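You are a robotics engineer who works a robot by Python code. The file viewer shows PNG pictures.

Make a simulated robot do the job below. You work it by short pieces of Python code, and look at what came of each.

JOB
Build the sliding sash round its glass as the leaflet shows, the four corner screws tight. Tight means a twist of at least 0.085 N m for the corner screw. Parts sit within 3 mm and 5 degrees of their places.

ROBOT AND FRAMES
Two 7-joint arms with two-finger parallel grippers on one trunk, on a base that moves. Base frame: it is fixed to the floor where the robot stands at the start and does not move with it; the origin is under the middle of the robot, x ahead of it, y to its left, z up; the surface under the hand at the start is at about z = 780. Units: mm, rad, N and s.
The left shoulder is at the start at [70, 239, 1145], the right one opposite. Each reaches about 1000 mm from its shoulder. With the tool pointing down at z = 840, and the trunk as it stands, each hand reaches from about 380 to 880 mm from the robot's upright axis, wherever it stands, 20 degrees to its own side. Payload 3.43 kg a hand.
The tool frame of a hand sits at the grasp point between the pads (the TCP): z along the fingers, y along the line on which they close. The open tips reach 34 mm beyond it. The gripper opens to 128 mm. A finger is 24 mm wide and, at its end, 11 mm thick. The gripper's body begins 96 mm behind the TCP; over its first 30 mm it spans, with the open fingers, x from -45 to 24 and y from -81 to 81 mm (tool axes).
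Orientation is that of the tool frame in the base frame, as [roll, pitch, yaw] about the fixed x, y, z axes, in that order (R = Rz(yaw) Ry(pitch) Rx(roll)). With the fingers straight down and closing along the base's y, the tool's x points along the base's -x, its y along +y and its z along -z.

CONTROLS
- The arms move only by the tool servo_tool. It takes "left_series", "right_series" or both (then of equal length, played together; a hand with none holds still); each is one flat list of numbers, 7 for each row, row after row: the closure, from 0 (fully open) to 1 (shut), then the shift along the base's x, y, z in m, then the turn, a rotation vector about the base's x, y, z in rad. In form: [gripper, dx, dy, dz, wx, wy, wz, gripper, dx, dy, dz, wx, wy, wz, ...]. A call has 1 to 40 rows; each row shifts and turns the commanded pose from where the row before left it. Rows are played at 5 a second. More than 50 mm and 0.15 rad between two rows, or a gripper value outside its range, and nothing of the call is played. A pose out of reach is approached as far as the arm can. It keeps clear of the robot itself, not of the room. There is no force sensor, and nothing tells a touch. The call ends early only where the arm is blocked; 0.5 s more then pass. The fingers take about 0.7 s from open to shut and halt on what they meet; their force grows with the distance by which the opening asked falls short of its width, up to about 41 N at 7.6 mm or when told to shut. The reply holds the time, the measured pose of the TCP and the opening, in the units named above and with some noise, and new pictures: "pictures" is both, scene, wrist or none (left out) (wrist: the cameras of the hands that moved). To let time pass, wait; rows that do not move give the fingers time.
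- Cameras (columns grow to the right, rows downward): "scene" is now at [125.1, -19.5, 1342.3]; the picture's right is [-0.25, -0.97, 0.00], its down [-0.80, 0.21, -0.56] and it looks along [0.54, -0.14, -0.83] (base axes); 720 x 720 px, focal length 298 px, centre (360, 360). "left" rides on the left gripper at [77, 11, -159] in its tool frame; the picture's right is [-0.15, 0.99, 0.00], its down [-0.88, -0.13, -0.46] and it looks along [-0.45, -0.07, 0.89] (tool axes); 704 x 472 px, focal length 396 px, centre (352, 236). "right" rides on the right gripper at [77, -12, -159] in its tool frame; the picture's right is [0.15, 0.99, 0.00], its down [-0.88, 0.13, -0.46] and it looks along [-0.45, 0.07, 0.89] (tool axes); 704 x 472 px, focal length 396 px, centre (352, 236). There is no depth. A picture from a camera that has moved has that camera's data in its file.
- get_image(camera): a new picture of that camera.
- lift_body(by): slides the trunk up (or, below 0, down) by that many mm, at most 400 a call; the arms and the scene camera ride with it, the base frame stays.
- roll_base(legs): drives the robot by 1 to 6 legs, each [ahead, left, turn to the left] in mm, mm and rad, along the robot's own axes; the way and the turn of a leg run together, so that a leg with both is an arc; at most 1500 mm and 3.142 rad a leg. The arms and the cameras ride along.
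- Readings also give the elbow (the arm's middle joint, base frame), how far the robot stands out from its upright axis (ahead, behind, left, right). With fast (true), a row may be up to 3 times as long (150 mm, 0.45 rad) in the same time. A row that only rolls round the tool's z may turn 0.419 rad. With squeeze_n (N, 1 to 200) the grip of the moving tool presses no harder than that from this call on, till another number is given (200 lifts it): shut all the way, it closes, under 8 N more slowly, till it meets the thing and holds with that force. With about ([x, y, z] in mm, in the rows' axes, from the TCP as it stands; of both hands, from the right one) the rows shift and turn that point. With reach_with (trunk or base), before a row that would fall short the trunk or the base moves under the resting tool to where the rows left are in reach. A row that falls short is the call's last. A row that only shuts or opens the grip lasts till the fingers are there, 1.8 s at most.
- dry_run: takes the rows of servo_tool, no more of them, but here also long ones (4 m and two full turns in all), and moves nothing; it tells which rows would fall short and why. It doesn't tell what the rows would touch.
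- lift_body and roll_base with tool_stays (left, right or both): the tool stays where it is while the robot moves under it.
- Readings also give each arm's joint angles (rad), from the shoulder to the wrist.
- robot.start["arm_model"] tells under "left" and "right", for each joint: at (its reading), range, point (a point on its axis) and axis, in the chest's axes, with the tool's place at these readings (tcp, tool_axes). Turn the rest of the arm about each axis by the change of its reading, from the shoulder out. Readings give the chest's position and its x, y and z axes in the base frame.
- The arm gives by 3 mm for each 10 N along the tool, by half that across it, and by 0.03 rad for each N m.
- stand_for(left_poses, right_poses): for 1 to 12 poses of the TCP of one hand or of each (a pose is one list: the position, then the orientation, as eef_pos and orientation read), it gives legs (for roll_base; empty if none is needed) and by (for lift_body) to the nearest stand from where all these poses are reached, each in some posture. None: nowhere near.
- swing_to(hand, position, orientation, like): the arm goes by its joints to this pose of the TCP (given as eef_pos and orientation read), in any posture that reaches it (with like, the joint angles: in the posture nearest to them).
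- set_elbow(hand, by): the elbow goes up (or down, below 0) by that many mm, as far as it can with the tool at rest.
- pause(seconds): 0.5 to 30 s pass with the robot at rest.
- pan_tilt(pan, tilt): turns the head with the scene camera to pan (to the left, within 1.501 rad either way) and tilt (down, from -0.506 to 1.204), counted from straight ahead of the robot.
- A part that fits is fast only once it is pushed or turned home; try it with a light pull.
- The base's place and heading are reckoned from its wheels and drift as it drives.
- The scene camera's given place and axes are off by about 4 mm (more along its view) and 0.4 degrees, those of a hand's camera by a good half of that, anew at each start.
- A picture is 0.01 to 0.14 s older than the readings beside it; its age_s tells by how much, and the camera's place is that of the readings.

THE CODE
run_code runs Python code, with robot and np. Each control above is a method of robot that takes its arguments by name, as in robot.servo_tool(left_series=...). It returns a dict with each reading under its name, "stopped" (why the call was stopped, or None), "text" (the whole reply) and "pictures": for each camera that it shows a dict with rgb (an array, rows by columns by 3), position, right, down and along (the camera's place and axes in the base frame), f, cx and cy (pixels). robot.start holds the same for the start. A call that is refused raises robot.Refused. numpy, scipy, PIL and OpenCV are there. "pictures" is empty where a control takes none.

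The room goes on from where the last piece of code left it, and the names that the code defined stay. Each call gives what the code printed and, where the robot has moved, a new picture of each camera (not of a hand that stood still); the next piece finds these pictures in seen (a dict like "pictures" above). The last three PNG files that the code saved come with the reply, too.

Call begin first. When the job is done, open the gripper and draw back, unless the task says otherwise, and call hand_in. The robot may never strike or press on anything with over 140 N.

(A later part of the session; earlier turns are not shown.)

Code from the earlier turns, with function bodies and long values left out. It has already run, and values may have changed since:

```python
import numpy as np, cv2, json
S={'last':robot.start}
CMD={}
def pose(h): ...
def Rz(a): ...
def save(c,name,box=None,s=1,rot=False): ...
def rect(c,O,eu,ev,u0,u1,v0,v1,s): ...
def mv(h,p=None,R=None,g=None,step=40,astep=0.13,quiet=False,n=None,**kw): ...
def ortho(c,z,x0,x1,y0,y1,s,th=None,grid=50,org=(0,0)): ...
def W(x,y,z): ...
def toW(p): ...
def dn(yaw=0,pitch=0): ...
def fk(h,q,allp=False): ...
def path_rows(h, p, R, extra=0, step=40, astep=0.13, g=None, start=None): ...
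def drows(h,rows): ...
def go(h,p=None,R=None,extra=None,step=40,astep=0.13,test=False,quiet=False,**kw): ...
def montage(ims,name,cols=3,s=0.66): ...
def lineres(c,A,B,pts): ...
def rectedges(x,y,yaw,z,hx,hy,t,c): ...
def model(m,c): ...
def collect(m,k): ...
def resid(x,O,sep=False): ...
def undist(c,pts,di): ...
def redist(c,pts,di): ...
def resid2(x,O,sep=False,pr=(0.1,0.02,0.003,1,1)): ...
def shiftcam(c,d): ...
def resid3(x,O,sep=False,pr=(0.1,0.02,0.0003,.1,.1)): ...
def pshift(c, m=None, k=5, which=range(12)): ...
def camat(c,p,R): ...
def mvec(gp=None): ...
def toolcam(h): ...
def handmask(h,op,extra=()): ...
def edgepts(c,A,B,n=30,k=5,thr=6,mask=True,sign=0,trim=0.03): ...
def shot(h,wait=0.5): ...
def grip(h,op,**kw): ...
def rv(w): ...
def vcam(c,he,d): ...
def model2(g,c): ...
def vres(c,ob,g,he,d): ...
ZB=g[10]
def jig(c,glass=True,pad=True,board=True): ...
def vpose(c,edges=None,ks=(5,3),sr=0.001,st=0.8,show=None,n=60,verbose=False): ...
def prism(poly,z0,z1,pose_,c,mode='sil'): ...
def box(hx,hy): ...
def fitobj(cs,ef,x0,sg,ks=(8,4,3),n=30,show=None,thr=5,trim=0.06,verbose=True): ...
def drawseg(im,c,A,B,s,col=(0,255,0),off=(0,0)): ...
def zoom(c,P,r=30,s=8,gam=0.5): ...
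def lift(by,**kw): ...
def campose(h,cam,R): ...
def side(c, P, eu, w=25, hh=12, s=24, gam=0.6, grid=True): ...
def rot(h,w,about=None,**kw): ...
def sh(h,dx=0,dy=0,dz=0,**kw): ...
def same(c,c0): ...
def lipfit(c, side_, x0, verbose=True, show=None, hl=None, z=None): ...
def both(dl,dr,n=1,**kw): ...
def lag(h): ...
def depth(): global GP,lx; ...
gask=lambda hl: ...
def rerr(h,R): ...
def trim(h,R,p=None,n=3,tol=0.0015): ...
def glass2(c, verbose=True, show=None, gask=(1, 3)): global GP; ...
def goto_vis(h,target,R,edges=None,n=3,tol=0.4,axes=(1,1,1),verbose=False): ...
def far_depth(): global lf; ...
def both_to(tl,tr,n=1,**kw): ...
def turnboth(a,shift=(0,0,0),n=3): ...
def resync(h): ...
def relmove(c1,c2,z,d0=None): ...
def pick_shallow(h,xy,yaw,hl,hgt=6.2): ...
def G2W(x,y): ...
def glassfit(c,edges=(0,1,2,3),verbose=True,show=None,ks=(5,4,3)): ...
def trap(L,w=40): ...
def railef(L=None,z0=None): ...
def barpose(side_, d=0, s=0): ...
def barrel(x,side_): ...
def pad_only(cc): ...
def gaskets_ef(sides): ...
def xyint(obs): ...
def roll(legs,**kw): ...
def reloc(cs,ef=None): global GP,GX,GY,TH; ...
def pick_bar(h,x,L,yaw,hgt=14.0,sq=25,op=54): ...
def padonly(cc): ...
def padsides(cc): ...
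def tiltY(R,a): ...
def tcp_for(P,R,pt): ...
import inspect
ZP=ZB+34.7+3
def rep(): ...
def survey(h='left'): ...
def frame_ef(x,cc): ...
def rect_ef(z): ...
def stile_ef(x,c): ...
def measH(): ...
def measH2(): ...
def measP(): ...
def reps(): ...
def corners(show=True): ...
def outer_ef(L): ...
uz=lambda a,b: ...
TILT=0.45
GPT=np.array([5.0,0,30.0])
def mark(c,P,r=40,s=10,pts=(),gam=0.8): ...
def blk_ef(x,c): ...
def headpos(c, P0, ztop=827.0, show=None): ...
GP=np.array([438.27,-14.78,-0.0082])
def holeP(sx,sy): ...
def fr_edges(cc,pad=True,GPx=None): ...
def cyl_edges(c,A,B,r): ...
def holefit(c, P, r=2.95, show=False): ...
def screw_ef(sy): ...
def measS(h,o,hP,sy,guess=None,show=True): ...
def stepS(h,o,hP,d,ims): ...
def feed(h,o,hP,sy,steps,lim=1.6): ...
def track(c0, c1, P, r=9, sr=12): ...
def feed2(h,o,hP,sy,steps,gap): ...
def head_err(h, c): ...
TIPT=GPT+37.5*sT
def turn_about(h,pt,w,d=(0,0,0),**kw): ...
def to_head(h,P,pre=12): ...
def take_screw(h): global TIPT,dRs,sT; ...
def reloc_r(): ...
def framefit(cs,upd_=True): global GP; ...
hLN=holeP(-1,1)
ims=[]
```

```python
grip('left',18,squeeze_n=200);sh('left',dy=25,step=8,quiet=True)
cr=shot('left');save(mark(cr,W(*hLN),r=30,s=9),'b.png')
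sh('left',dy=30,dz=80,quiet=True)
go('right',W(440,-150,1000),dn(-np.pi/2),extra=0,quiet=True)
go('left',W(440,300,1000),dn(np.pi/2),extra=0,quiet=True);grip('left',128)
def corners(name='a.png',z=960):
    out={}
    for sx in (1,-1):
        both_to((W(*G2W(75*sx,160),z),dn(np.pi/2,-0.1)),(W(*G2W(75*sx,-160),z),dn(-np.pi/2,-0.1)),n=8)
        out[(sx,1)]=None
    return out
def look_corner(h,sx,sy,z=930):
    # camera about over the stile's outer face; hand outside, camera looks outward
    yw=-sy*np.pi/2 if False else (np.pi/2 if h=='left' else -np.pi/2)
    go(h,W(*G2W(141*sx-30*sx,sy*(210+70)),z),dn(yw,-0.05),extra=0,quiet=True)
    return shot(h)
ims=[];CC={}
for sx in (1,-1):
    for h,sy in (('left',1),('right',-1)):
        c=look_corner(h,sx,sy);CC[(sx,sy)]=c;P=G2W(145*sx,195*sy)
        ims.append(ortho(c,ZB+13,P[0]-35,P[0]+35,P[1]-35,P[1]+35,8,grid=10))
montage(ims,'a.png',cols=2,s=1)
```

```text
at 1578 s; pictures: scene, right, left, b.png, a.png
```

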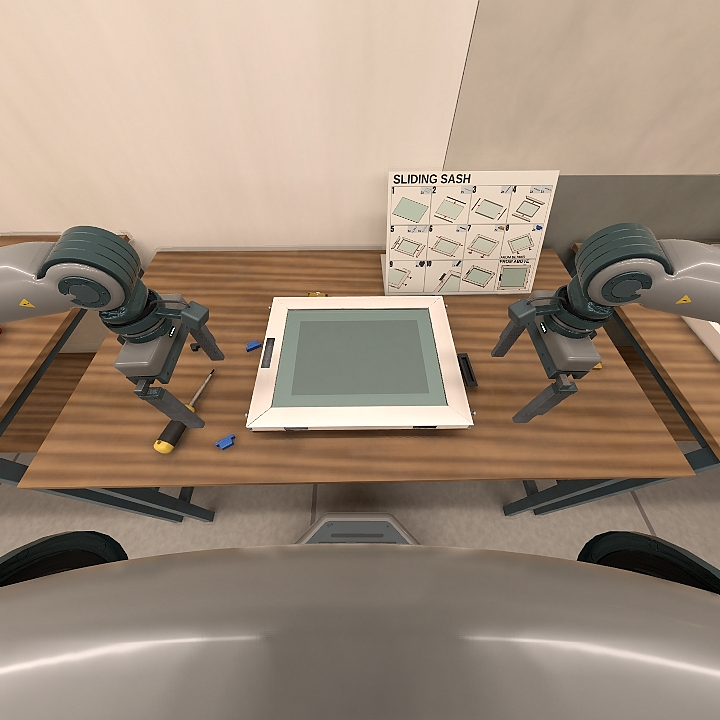

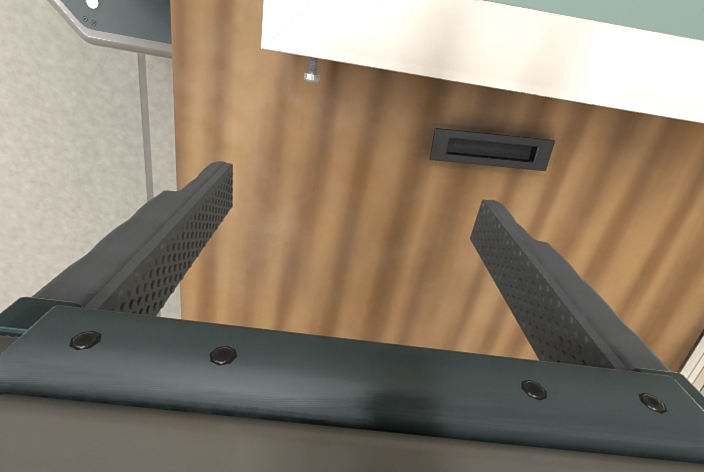

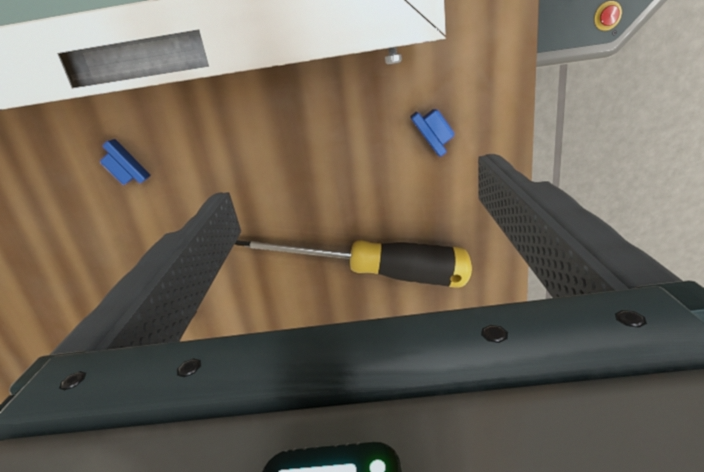

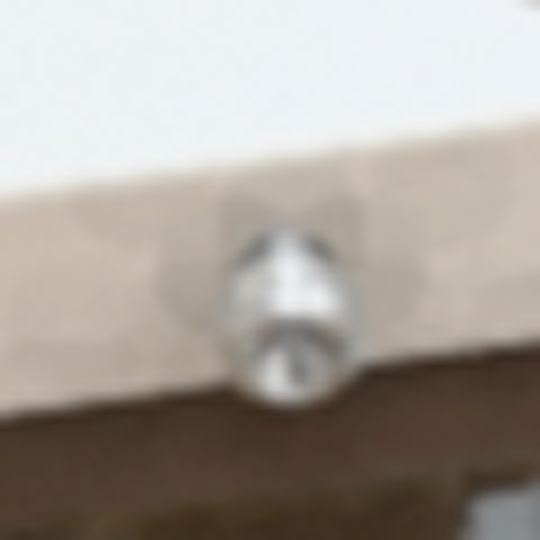

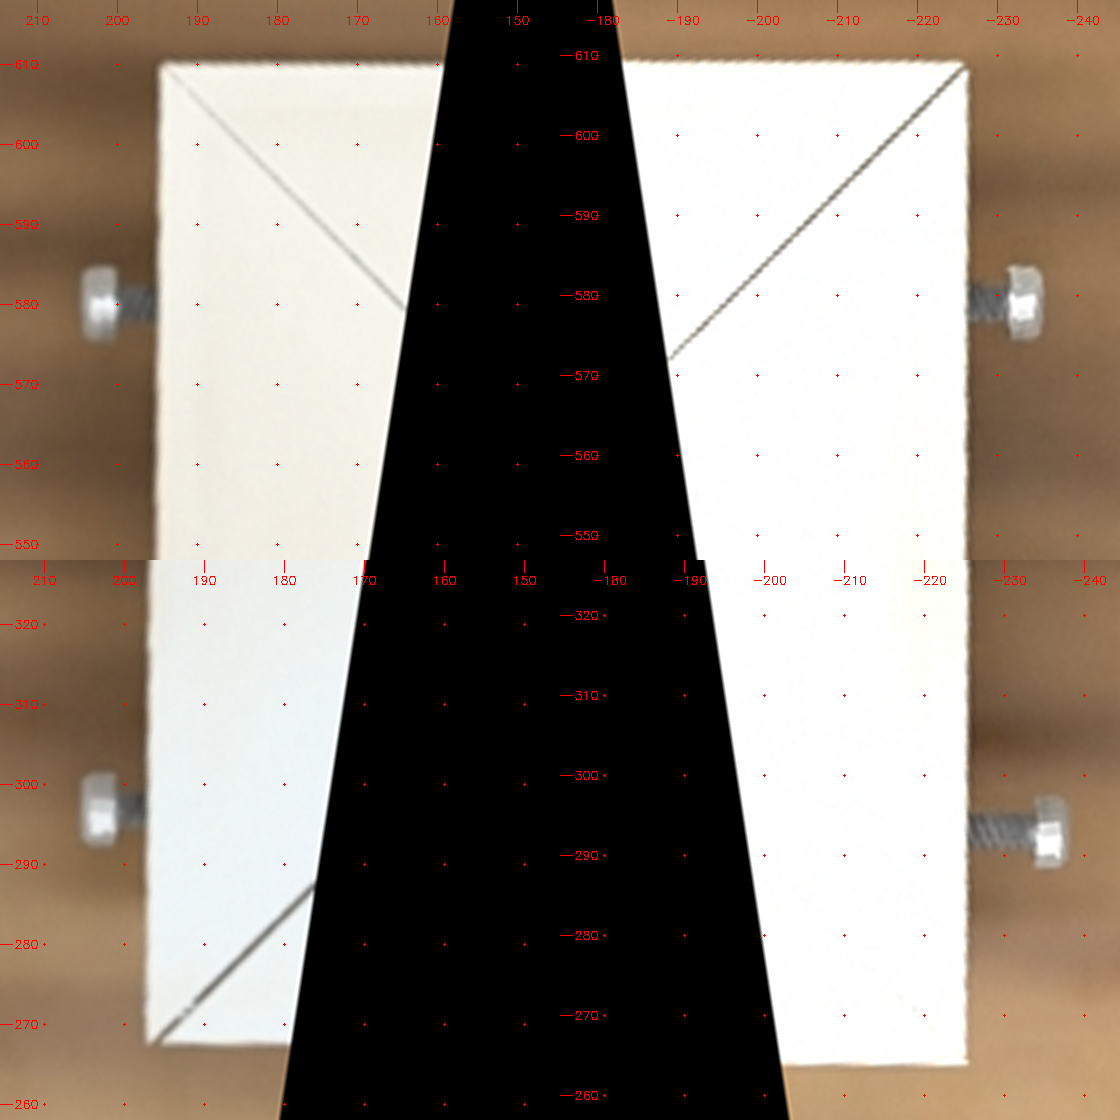

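```python
cv=[vpose(c,padonly) for c in CC.values()]
x=fitobj(list(CC.values()),lambda x,cc:fr_edges(cc,pad=False,GPx=x),GP,[3,3,.02],ks=(6,4,3),verbose=False);print(x,GP)
grip('left',2)
pb=G2W(-118,210+11.5+5)
go('left',W(*pb,ZP+40),dn(np.pi/2+GP[2]),extra=0,quiet=True);go('left',W(*pb,ZP),extra=0,step=15)
hN=holeP(-1,-1)
grip('right',18)
Ri=dn(-np.pi/2+GP[2],TILT-np.pi/2)
go('right',tcp_for(hN+[0,-60,70],Ri,GPT),Ri,extra=0,quiet=True)
go('right',tcp_for(hN+[0,-30,0],Ri,GPT),Ri,extra=0,step=20)
cl=shot('left');cr=vpose(shot('right',0),fr_edges,verbose=2)
save(np.hstack([mark(cl,W(*holeP(-1,1)),r=50,s=6),mark(cr,W(*hN),r=50,s=6,pts=[(W(*hN),(255,0,0)),(W(*hN)+W(0,-12.2,0),(0,255,0))])]),'a.png')
```

```text
[438.6171 -13.9452  -0.008 ] [437.4441 -14.9684  -0.0031]
left W [320.1 212.1 876.8] err [-0.1  0.2 -0.4] [-0.001  0.001 -0.005] q [ 1.29  0.91 -1.47  2.49 -1.77  1.64  0.  ] t 1581.7
right W [ 297.8 -282.6  856.2] err [ 2.1  1.  -0.8] [ 0.001  0.004 -0.001] q [ 0.87  1.45 -1.48  2.1  -0.58  0.75 -1.78] t 1586.3
vis tcp [ 297.78 -281.02  857.23] cmd [ 295.7 -283.6  857. ] d [0.02 1.36 0.83] [-1.3 -0.1  0.5] [(0, 37, -0.94), (1, 8, 0.61), (3, 23, 0.13), (4, 38, 0.22), (8, 48, -0.01), (11, 24, -0.23), (13, 47, -0.05)]
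at 1587 s; pictures: scene, right, left, a.png
```

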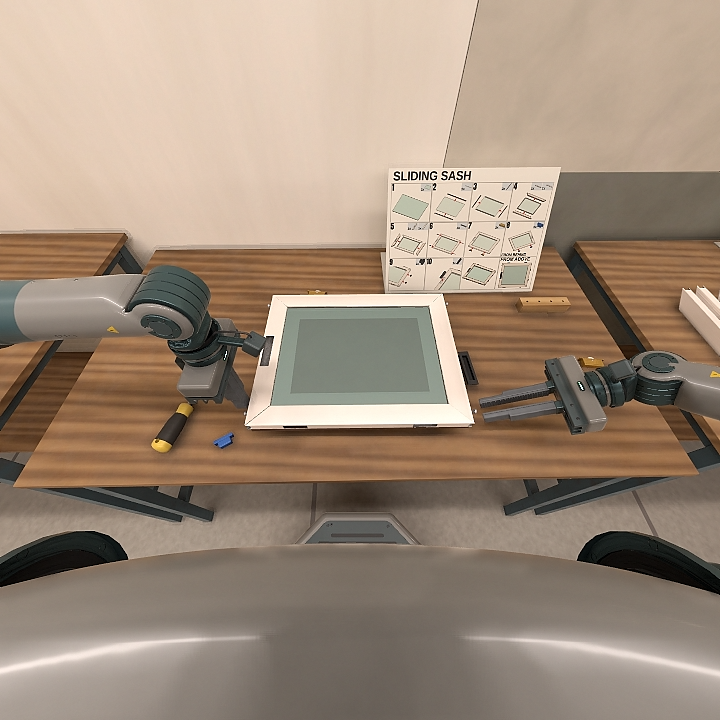

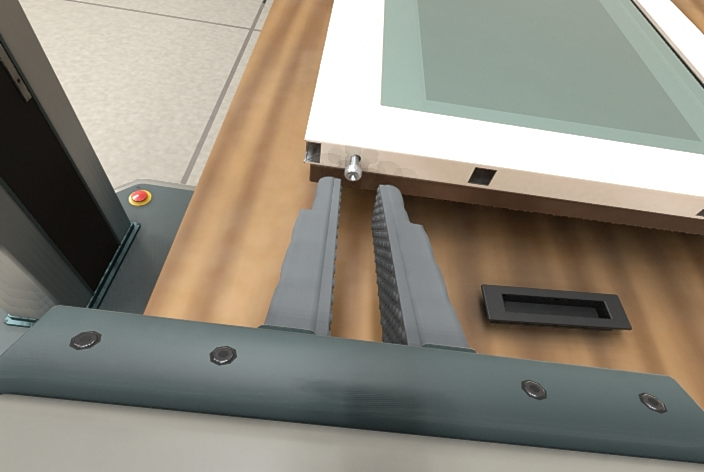

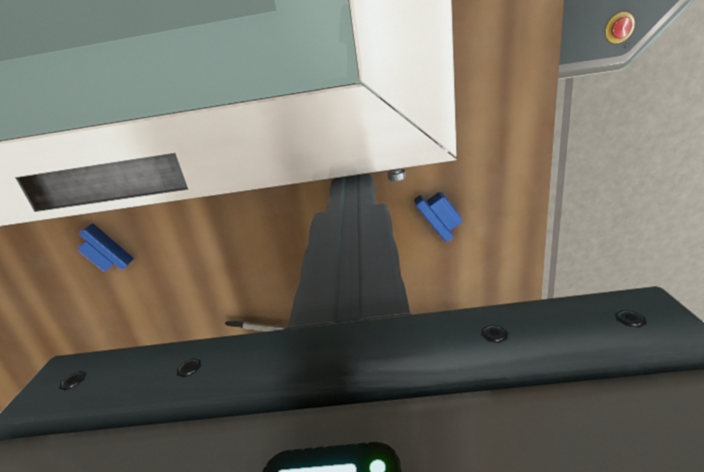

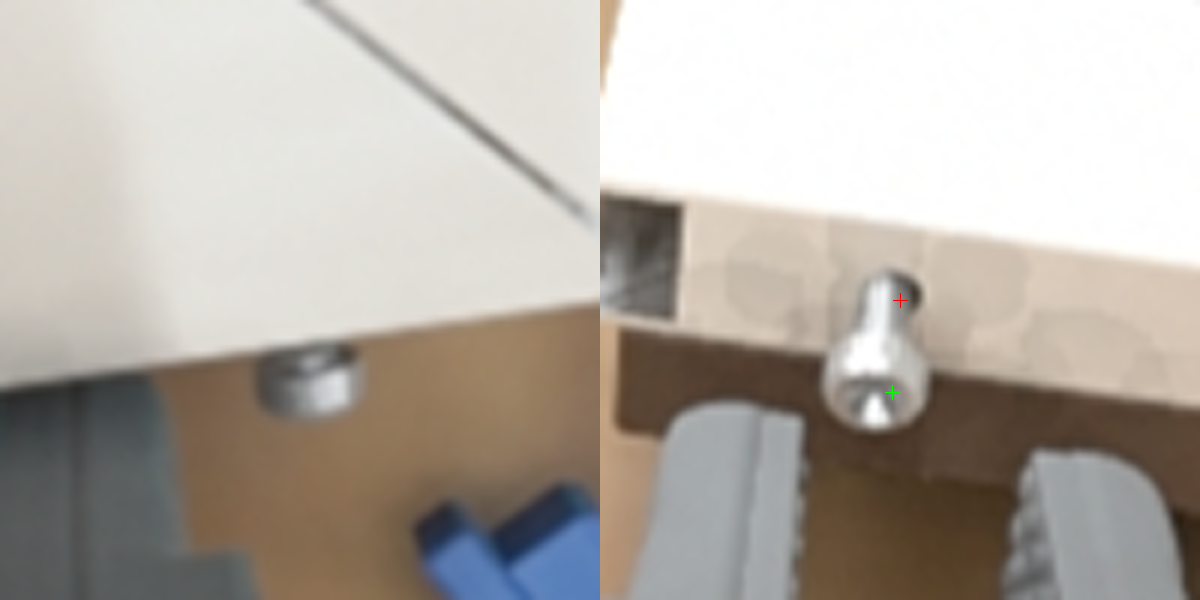

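```python
sh('left',dy=-5,step=2,quiet=True)
sh('right',dx=-2.4,dy=8,quiet=True,step=4);sh('right',dy=7.7,dz=-0.2,quiet=True,step=4)
cr=vpose(shot('right'),fr_edges);Pg=toW(cr['tcp'][0]+cr['tcp'][1]@GPT);print(Pg-hN)
def pic(cr,hP):
    return mark(cr,W(*hP),r=40,s=5,pts=[(W(*hP),(255,0,0)),(cr['tcp'][0]+cr['tcp'][1]@GPT,(0,255,0))])
ims=[pic(cr,hN)];iml=[mark(shot('left',0),W(*G2W(-150,190),ZB+18),r=50,s=4)]
print(grip('right',0,squeeze_n=12))
cr=vpose(shot('right'),fr_edges);Pg=toW(cr['tcp'][0]+cr['tcp'][1]@GPT);print(Pg-hN,lag('left'),lag('right'))
ims.append(pic(cr,hN));iml.append(mark(shot('left',0),W(*G2W(-150,190),ZB+18),r=50,s=4))
save(np.vstack([np.hstack(ims),np.hstack(iml)]),'a.png')
```

```text
[ -0.3845 -11.023   -0.0069]
7.9
[ -1.1188 -10.9799   0.2137] [-1.2  0.8  0.8] [-0.1  3.2 -0.4]
at 1592 s; pictures: scene, right, left, a.png
```

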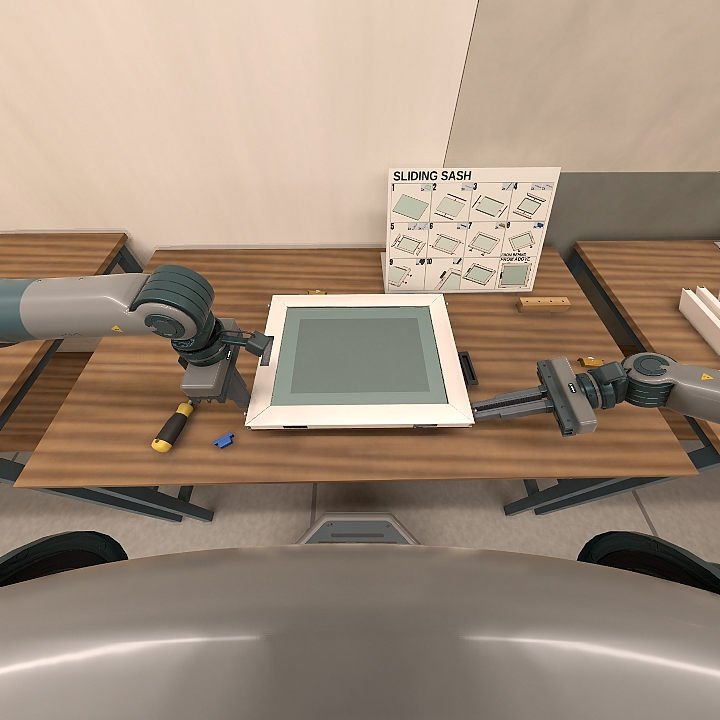

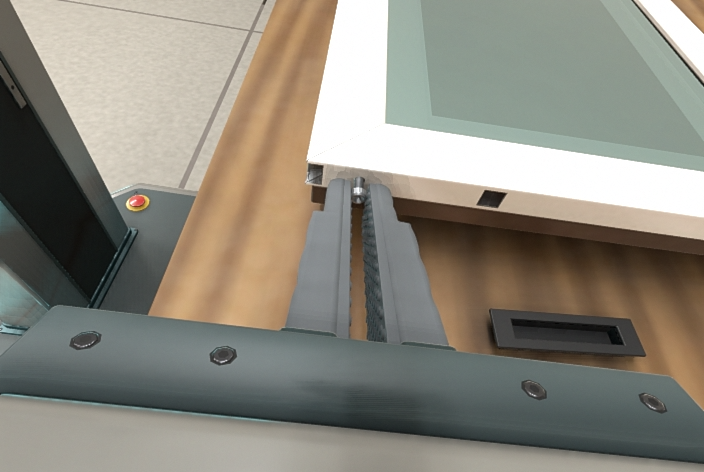

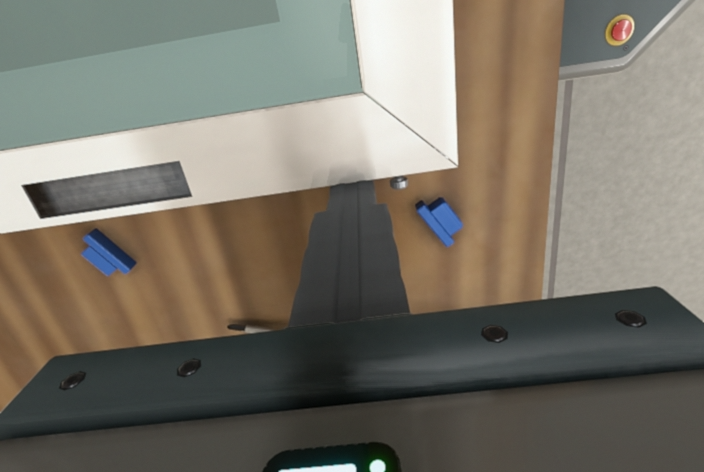

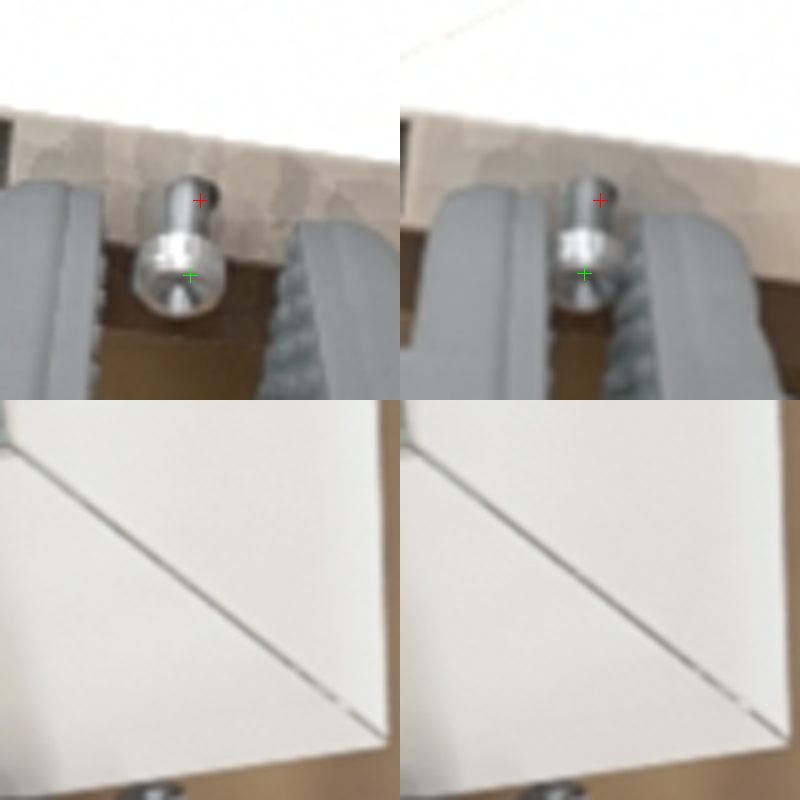

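```python
ims=[];iml=[]
def st(d):
    sh('right',*d,quiet=True)
    c=shot('right');cr=vpose(c,lambda cc:[e if i in (0,4,8) else None for i,e in enumerate(fr_edges(cc))]);cp=vpose(c,padonly)
    Pg=toW(cr['tcp'][0]+cr['tcp'][1]@GPT);print('rel stile',(Pg-hN).round(2),'abs',(toW(cp['tcp'][0]+cp['tcp'][1]@GPT)-hN).round(2),lag('left'),lag('right'),rerr('right',Ri).round(4))
    ims.append(mark(cr,W(*hN)+W(-8,8,5),r=40,s=5,gam=1.6));iml.append(mark(shot('left',0),W(*G2W(-150,190),ZB+18),r=50,s=4))
st((0.5,1,0));st((0,1,0));st((0,1,0));st((0,1,0))
save(np.vstack([np.hstack(ims),np.hstack(iml)]),'a.png')
```

```text
rel stile [ -0.72 -10.9    1.27] abs [-0.91 -9.59  0.16] [-0.4 -0.3  0.3] [1.2 3.7 0.6] [ 0.0012 -0.0003  0.0011]
rel stile [ -0.81 -11.04   1.67] abs [-0.84 -9.2   0.39] [-0.4 -0.3  0.3] [1.1 3.1 0.6] [0.0012 0.0007 0.    ]
rel stile [-1.45 -9.84  2.11] abs [-1.02 -8.93  0.67] [-0.4 -0.3  0.3] [ 0.4  2.3 -0. ] [ 0.0042  0.0002 -0.0009]
rel stile [-0.1  -8.92  1.96] abs [-0.33 -7.71  0.37] [-0.3 -0.4  0.3] [1.8 2.6 0.9] [ 0.0022  0.0002 -0.0009]
at 1595 s; pictures: scene, right, a.png
```

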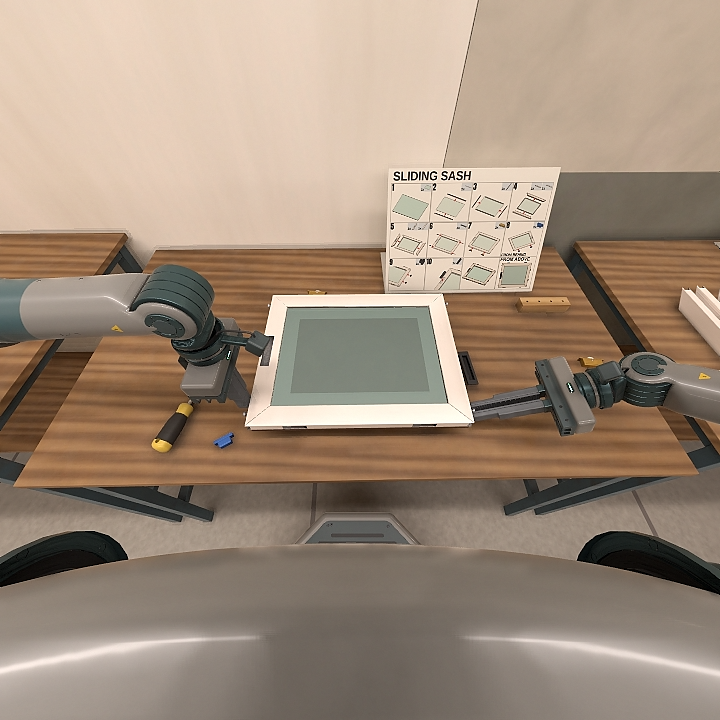

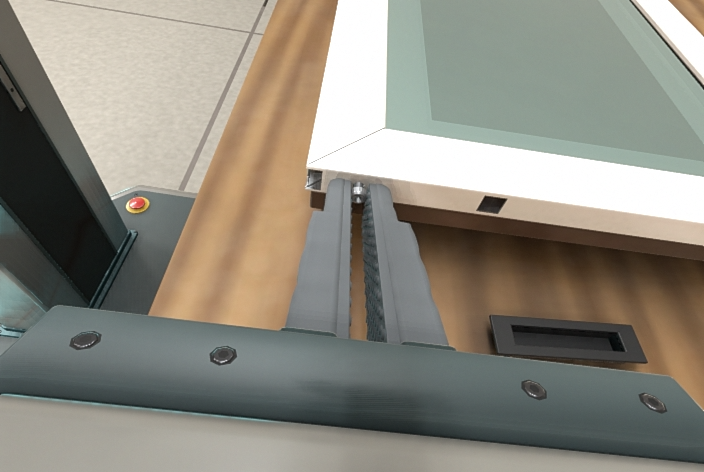

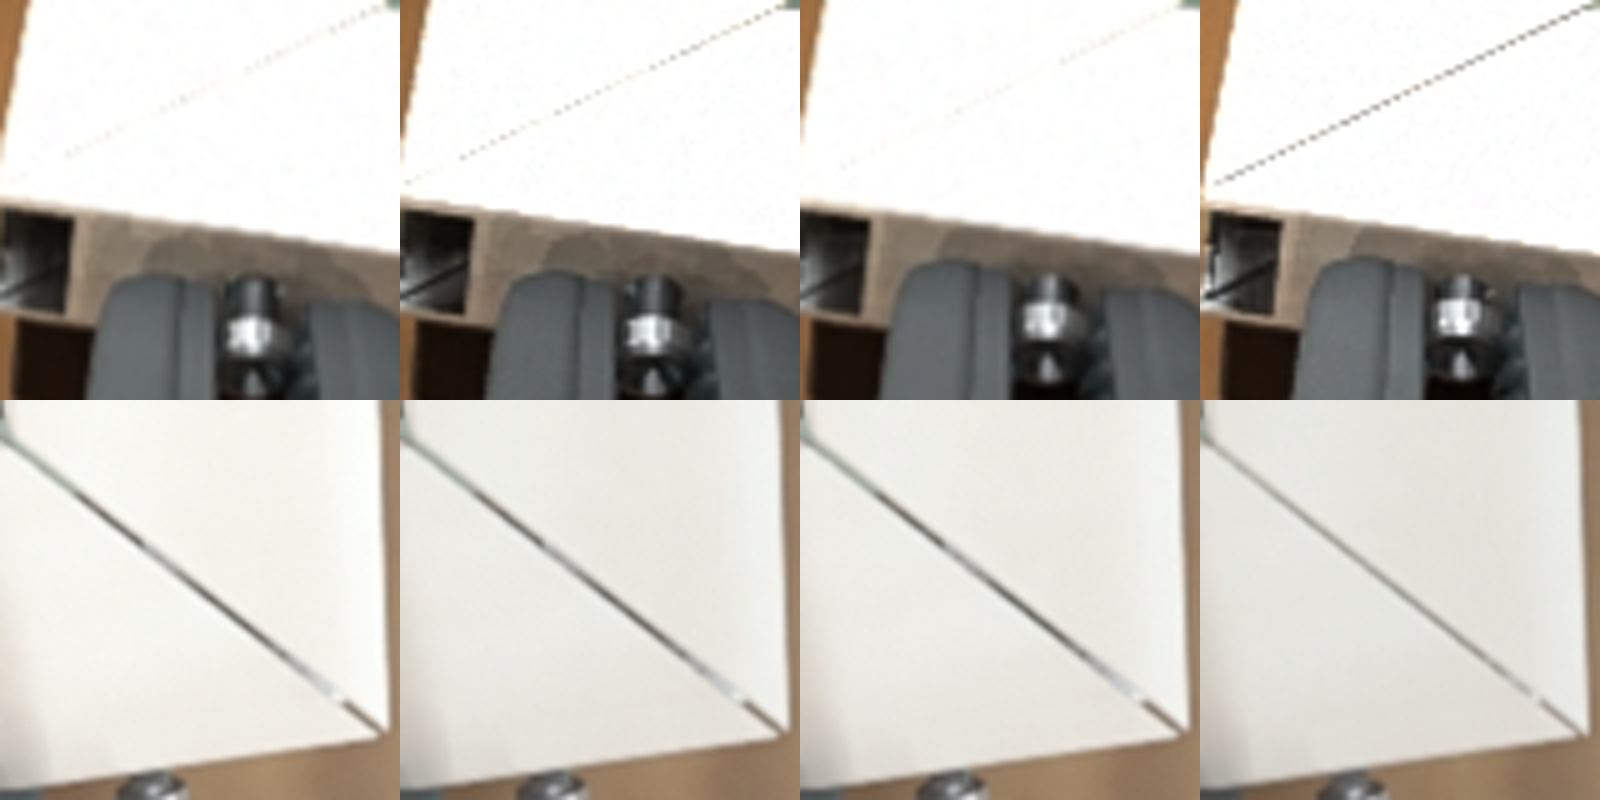

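```python
ims=[];iml=[]
st((0,1,0))
grip('right',18,squeeze_n=200);sh('right',dy=-25,step=8,quiet=True);sh('right',dy=-30,dz=80,quiet=True)
sh('left',dy=8,quiet=True,step=4);sh('left',dy=20,dz=60,quiet=True);grip('left',128);grip('right',128)
def four(name='a.png'):
    ims={};CC={}
    for sx in (-1,1):
        for h,sy in (('left',1),('right',-1)):
            go(h,W(*G2W(111*sx,sy*(210+45)),930),dn(np.pi/2*sy,-0.15),extra=0,quiet=True);c=shot(h)
            CC[(sx,sy)]=c;P=G2W(145*sx,195*sy)
            ims[(sx,sy)]=ortho(c,ZB+13,P[0]-35,P[0]+35,P[1]-35,P[1]+35,8,grid=10)
    montage([ims[k] for k in [(1,1),(1,-1),(-1,1),(-1,-1)]],name,cols=2,s=1);return CC
CC=four()
```

```text
rel stile [-0.05 -8.85  2.33] abs [-0.21 -7.27  0.5 ] [-0.3 -0.4  0.3] [1.9 2.  0.9] [0.0022 0.0011 0.0009]
at 1611 s; pictures: scene, right, left, a.png
```

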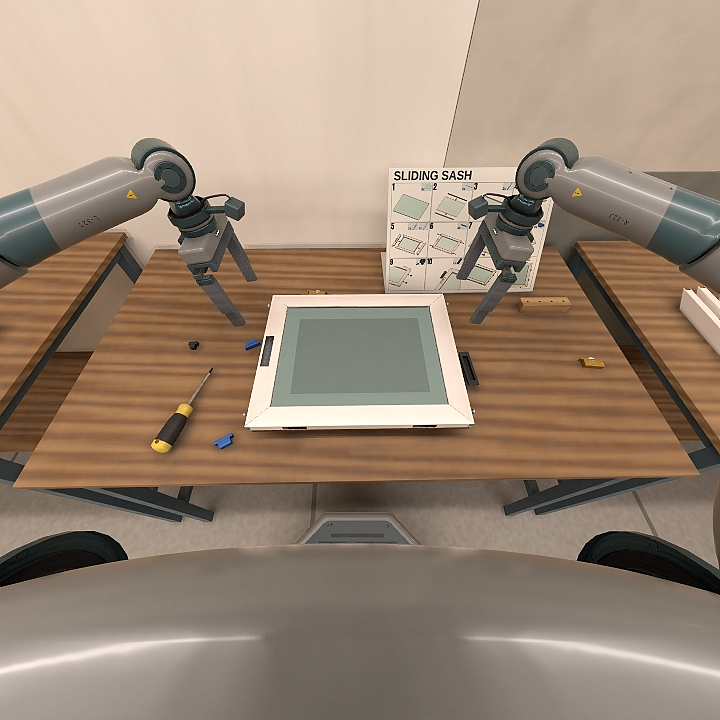

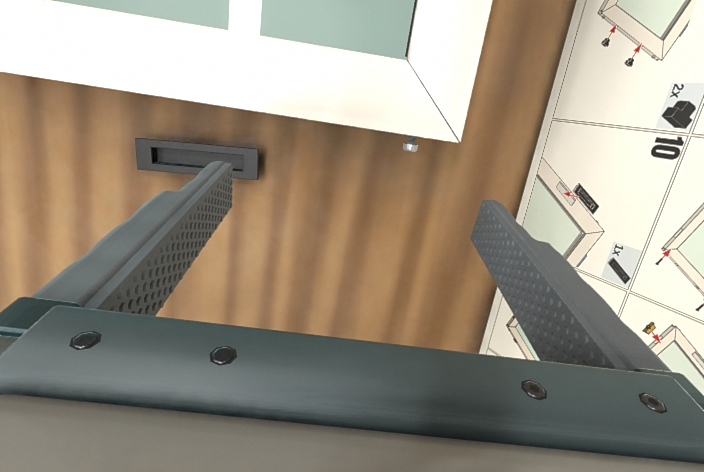

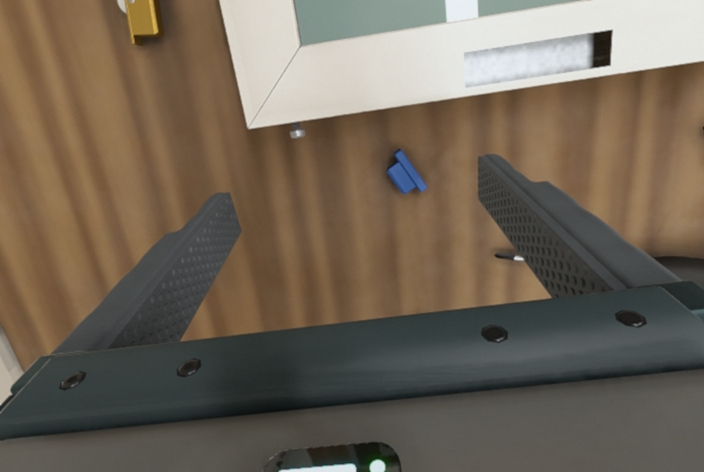

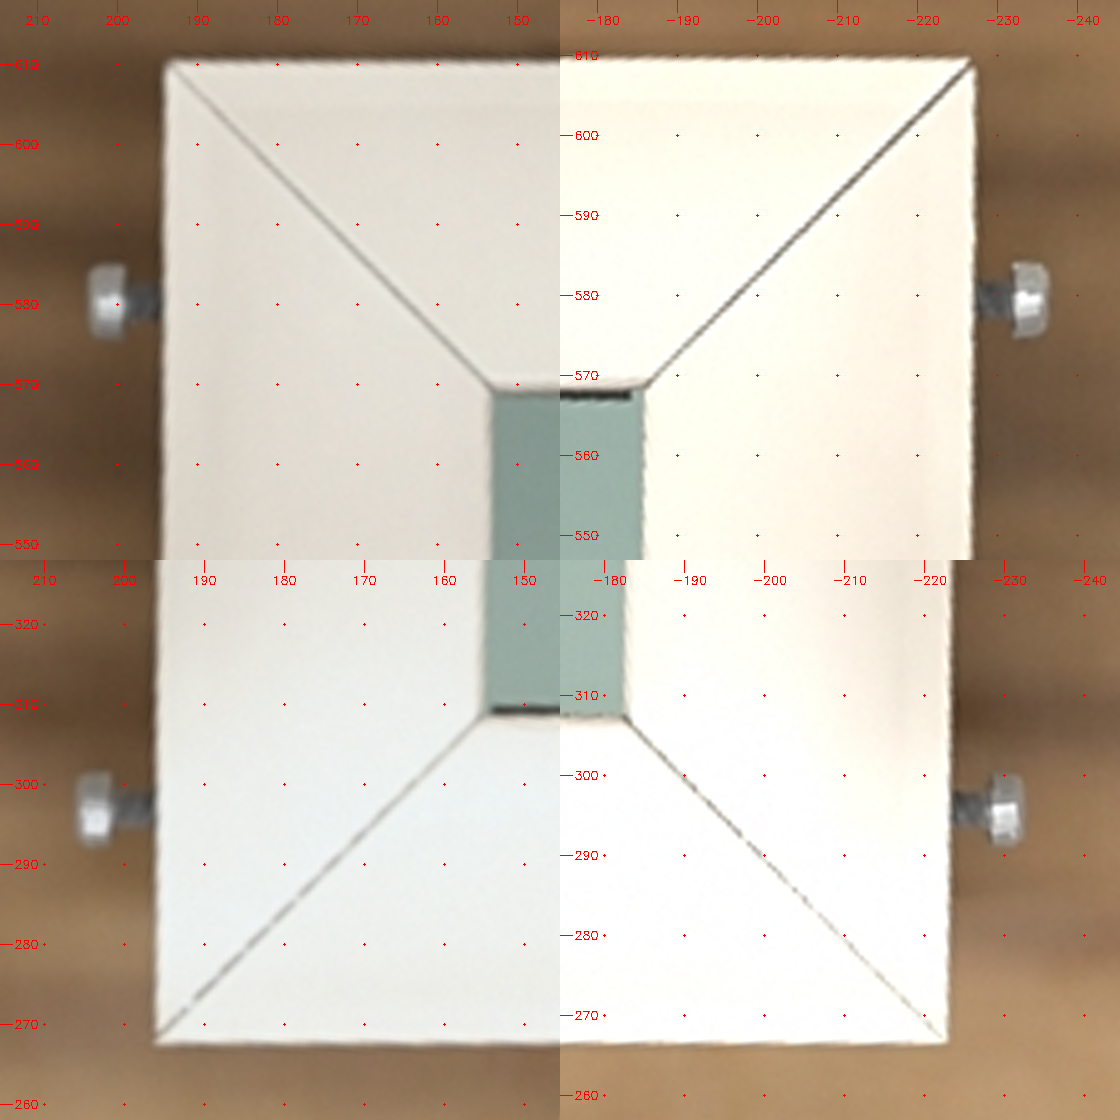

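```python
am=robot.start['arm_model']
for h in ('left','right'):
    js=am[h]['joints'] if 'joints' in am[h] else am[h]
    try: print(h,[np.round(j['range'],2).tolist() for j in js])
    except Exception as e: print(am[h])
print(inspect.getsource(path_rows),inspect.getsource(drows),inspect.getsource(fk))
go('left',W(440,200,1050),dn(np.pi/2),extra=0,quiet=True)
go('right',W(430,-330,980),dn(-np.pi/2),extra=0,quiet=True)
RH=dn(-np.pi/2,-np.pi/2)
grip('right',34)
go('right',W(400,-130,930),RH,extra=0)
go('left',W(400,-120,1110),dn(np.pi/2,-0.45),extra=0,test=True)
```

```text
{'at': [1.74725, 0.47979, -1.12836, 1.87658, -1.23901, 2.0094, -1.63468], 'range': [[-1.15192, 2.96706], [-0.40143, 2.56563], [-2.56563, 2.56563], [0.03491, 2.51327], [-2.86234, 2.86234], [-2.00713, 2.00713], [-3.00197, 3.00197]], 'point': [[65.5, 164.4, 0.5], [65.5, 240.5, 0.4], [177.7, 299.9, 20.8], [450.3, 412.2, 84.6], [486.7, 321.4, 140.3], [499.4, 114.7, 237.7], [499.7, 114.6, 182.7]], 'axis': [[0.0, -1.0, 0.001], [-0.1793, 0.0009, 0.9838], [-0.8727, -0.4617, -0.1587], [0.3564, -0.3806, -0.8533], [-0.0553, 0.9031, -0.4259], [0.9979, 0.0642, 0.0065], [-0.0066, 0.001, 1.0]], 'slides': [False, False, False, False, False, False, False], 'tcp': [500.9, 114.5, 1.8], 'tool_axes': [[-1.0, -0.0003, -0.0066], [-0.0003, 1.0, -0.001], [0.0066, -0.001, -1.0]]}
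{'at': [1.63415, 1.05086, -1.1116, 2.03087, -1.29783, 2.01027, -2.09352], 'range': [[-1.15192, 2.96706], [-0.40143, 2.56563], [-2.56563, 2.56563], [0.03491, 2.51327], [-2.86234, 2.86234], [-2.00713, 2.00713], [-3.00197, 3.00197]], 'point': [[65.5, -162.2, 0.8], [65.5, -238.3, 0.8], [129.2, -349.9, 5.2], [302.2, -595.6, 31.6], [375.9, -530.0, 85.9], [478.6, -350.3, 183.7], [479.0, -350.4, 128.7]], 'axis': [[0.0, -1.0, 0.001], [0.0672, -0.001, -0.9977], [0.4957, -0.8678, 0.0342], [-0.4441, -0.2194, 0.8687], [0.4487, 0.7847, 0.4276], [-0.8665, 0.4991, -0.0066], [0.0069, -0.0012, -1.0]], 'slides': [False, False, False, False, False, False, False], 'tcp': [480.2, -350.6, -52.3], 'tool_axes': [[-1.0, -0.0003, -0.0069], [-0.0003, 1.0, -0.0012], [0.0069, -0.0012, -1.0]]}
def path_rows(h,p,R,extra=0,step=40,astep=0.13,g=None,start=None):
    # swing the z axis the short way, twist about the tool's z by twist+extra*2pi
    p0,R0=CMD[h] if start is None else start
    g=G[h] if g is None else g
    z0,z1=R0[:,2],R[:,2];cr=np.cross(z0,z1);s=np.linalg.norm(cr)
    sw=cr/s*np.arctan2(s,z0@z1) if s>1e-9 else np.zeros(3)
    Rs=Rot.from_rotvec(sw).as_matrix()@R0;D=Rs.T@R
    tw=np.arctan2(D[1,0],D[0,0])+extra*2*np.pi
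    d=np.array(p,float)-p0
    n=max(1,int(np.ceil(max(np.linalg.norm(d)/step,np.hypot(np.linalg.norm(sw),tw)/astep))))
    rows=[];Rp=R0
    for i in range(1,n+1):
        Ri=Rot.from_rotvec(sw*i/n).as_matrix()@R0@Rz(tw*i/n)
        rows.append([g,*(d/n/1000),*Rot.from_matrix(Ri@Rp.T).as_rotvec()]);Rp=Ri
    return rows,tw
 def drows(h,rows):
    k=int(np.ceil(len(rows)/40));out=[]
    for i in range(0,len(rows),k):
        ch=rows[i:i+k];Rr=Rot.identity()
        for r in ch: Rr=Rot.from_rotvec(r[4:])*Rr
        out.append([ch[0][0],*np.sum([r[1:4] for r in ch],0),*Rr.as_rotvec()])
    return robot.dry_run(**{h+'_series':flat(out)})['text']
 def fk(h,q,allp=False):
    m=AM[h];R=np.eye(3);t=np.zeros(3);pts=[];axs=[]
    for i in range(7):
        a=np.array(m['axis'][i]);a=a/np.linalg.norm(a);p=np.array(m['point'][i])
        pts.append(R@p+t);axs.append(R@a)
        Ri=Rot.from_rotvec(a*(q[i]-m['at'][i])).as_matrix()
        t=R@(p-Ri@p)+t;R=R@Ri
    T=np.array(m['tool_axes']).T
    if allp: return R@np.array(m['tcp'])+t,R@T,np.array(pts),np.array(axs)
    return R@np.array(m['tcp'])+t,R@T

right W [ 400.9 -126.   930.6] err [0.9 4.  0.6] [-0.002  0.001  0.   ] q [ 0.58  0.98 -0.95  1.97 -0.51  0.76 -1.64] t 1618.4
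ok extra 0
at 1618 s; pictures: scene, right, left
```

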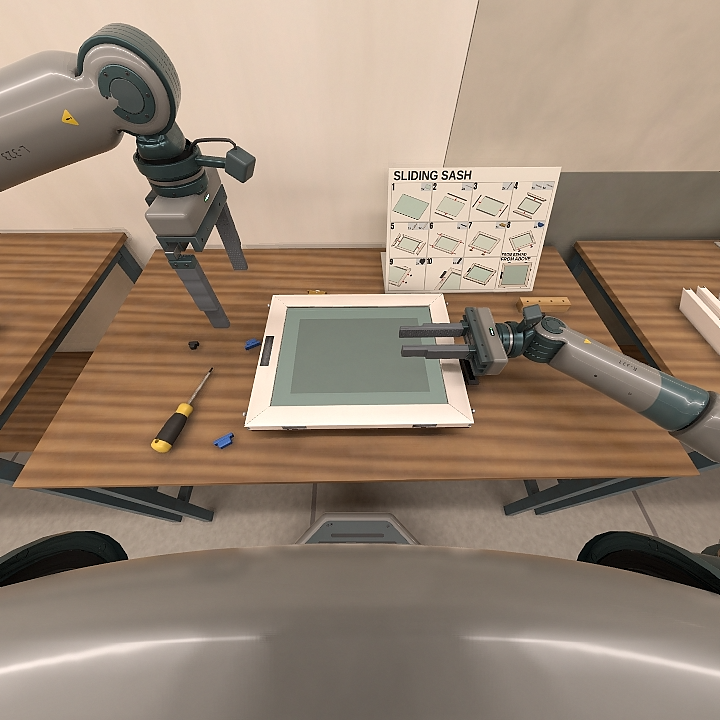

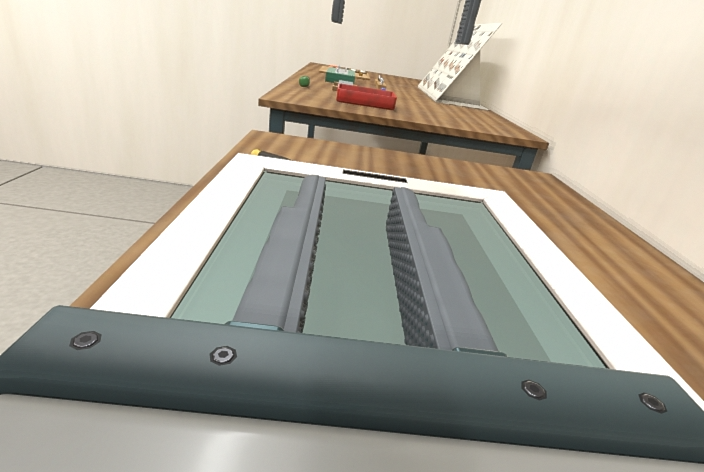

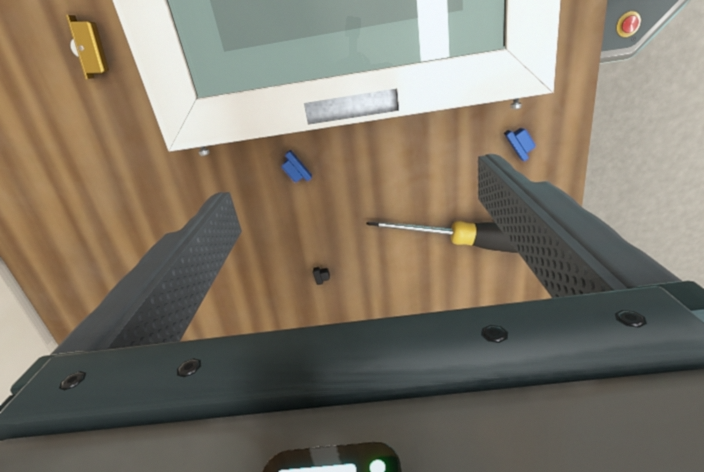

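```python
go('right',W(400,-130,960),RH,extra=0,quiet=True)
go('left',W(400,50,1150),dn(np.pi/2,-0.4),extra=0,quiet=True)
go('left',W(400,-170,1150),dn(np.pi/2,-0.4),extra=0)
def toolortho(c,h,plane='yz',s=3,x0=0):
    p,R=pose(h)
    ex=R[:,1] if plane=='yz' else R[:,0]
    im=rect(c,p,R[:,2],ex,-290,60,-120,120,s).copy()
    for z in range(-280,60,20):
        for y in range(-120,121,20): cv2.circle(im,(int((z+290)*s),int((120-y)*s)),1,(255,0,0),-1)
        cv2.putText(im,str(z),(int((z+290)*s)-14,12),0,0.35,(255,0,0),1)
    for y in range(-100,121,20): cv2.putText(im,str(y),(0,int((120-y)*s)+4),0,0.35,(255,0,0),1)
    return im
a=toolortho(shot('left'),'right')
def rollz(h,a,step=0.3,**kw):
    p,R=CMD[h];return mv(h,p,R@Rz(a),astep=step,quiet=True,**kw) if abs(a)<3 else (rollz(h,a/2,step),rollz(h,a/2,step))[1]
rollz('right',np.pi/2);print(S['last']['right_joint angles'],toW(pose('right')[1][:,0]))
b=toolortho(shot('left'),'right','xz')
save(np.vstack([a,b]),'a.png')
```

```text
left W [ 398.4 -168.9 1148.4] err [-1.6  1.1 -1.6] [ 0.008 -0.002 -0.002] q [ 1.75  0.11 -1.25  1.79 -1.39  1.47  0.18] t 1623.1
[0.894, 1.063, -1.333, 2.007, -0.195, 0.667, -0.316] [ 1.     -0.0007  0.    ]
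at 1626 s; pictures: scene, right, left, a.png
```

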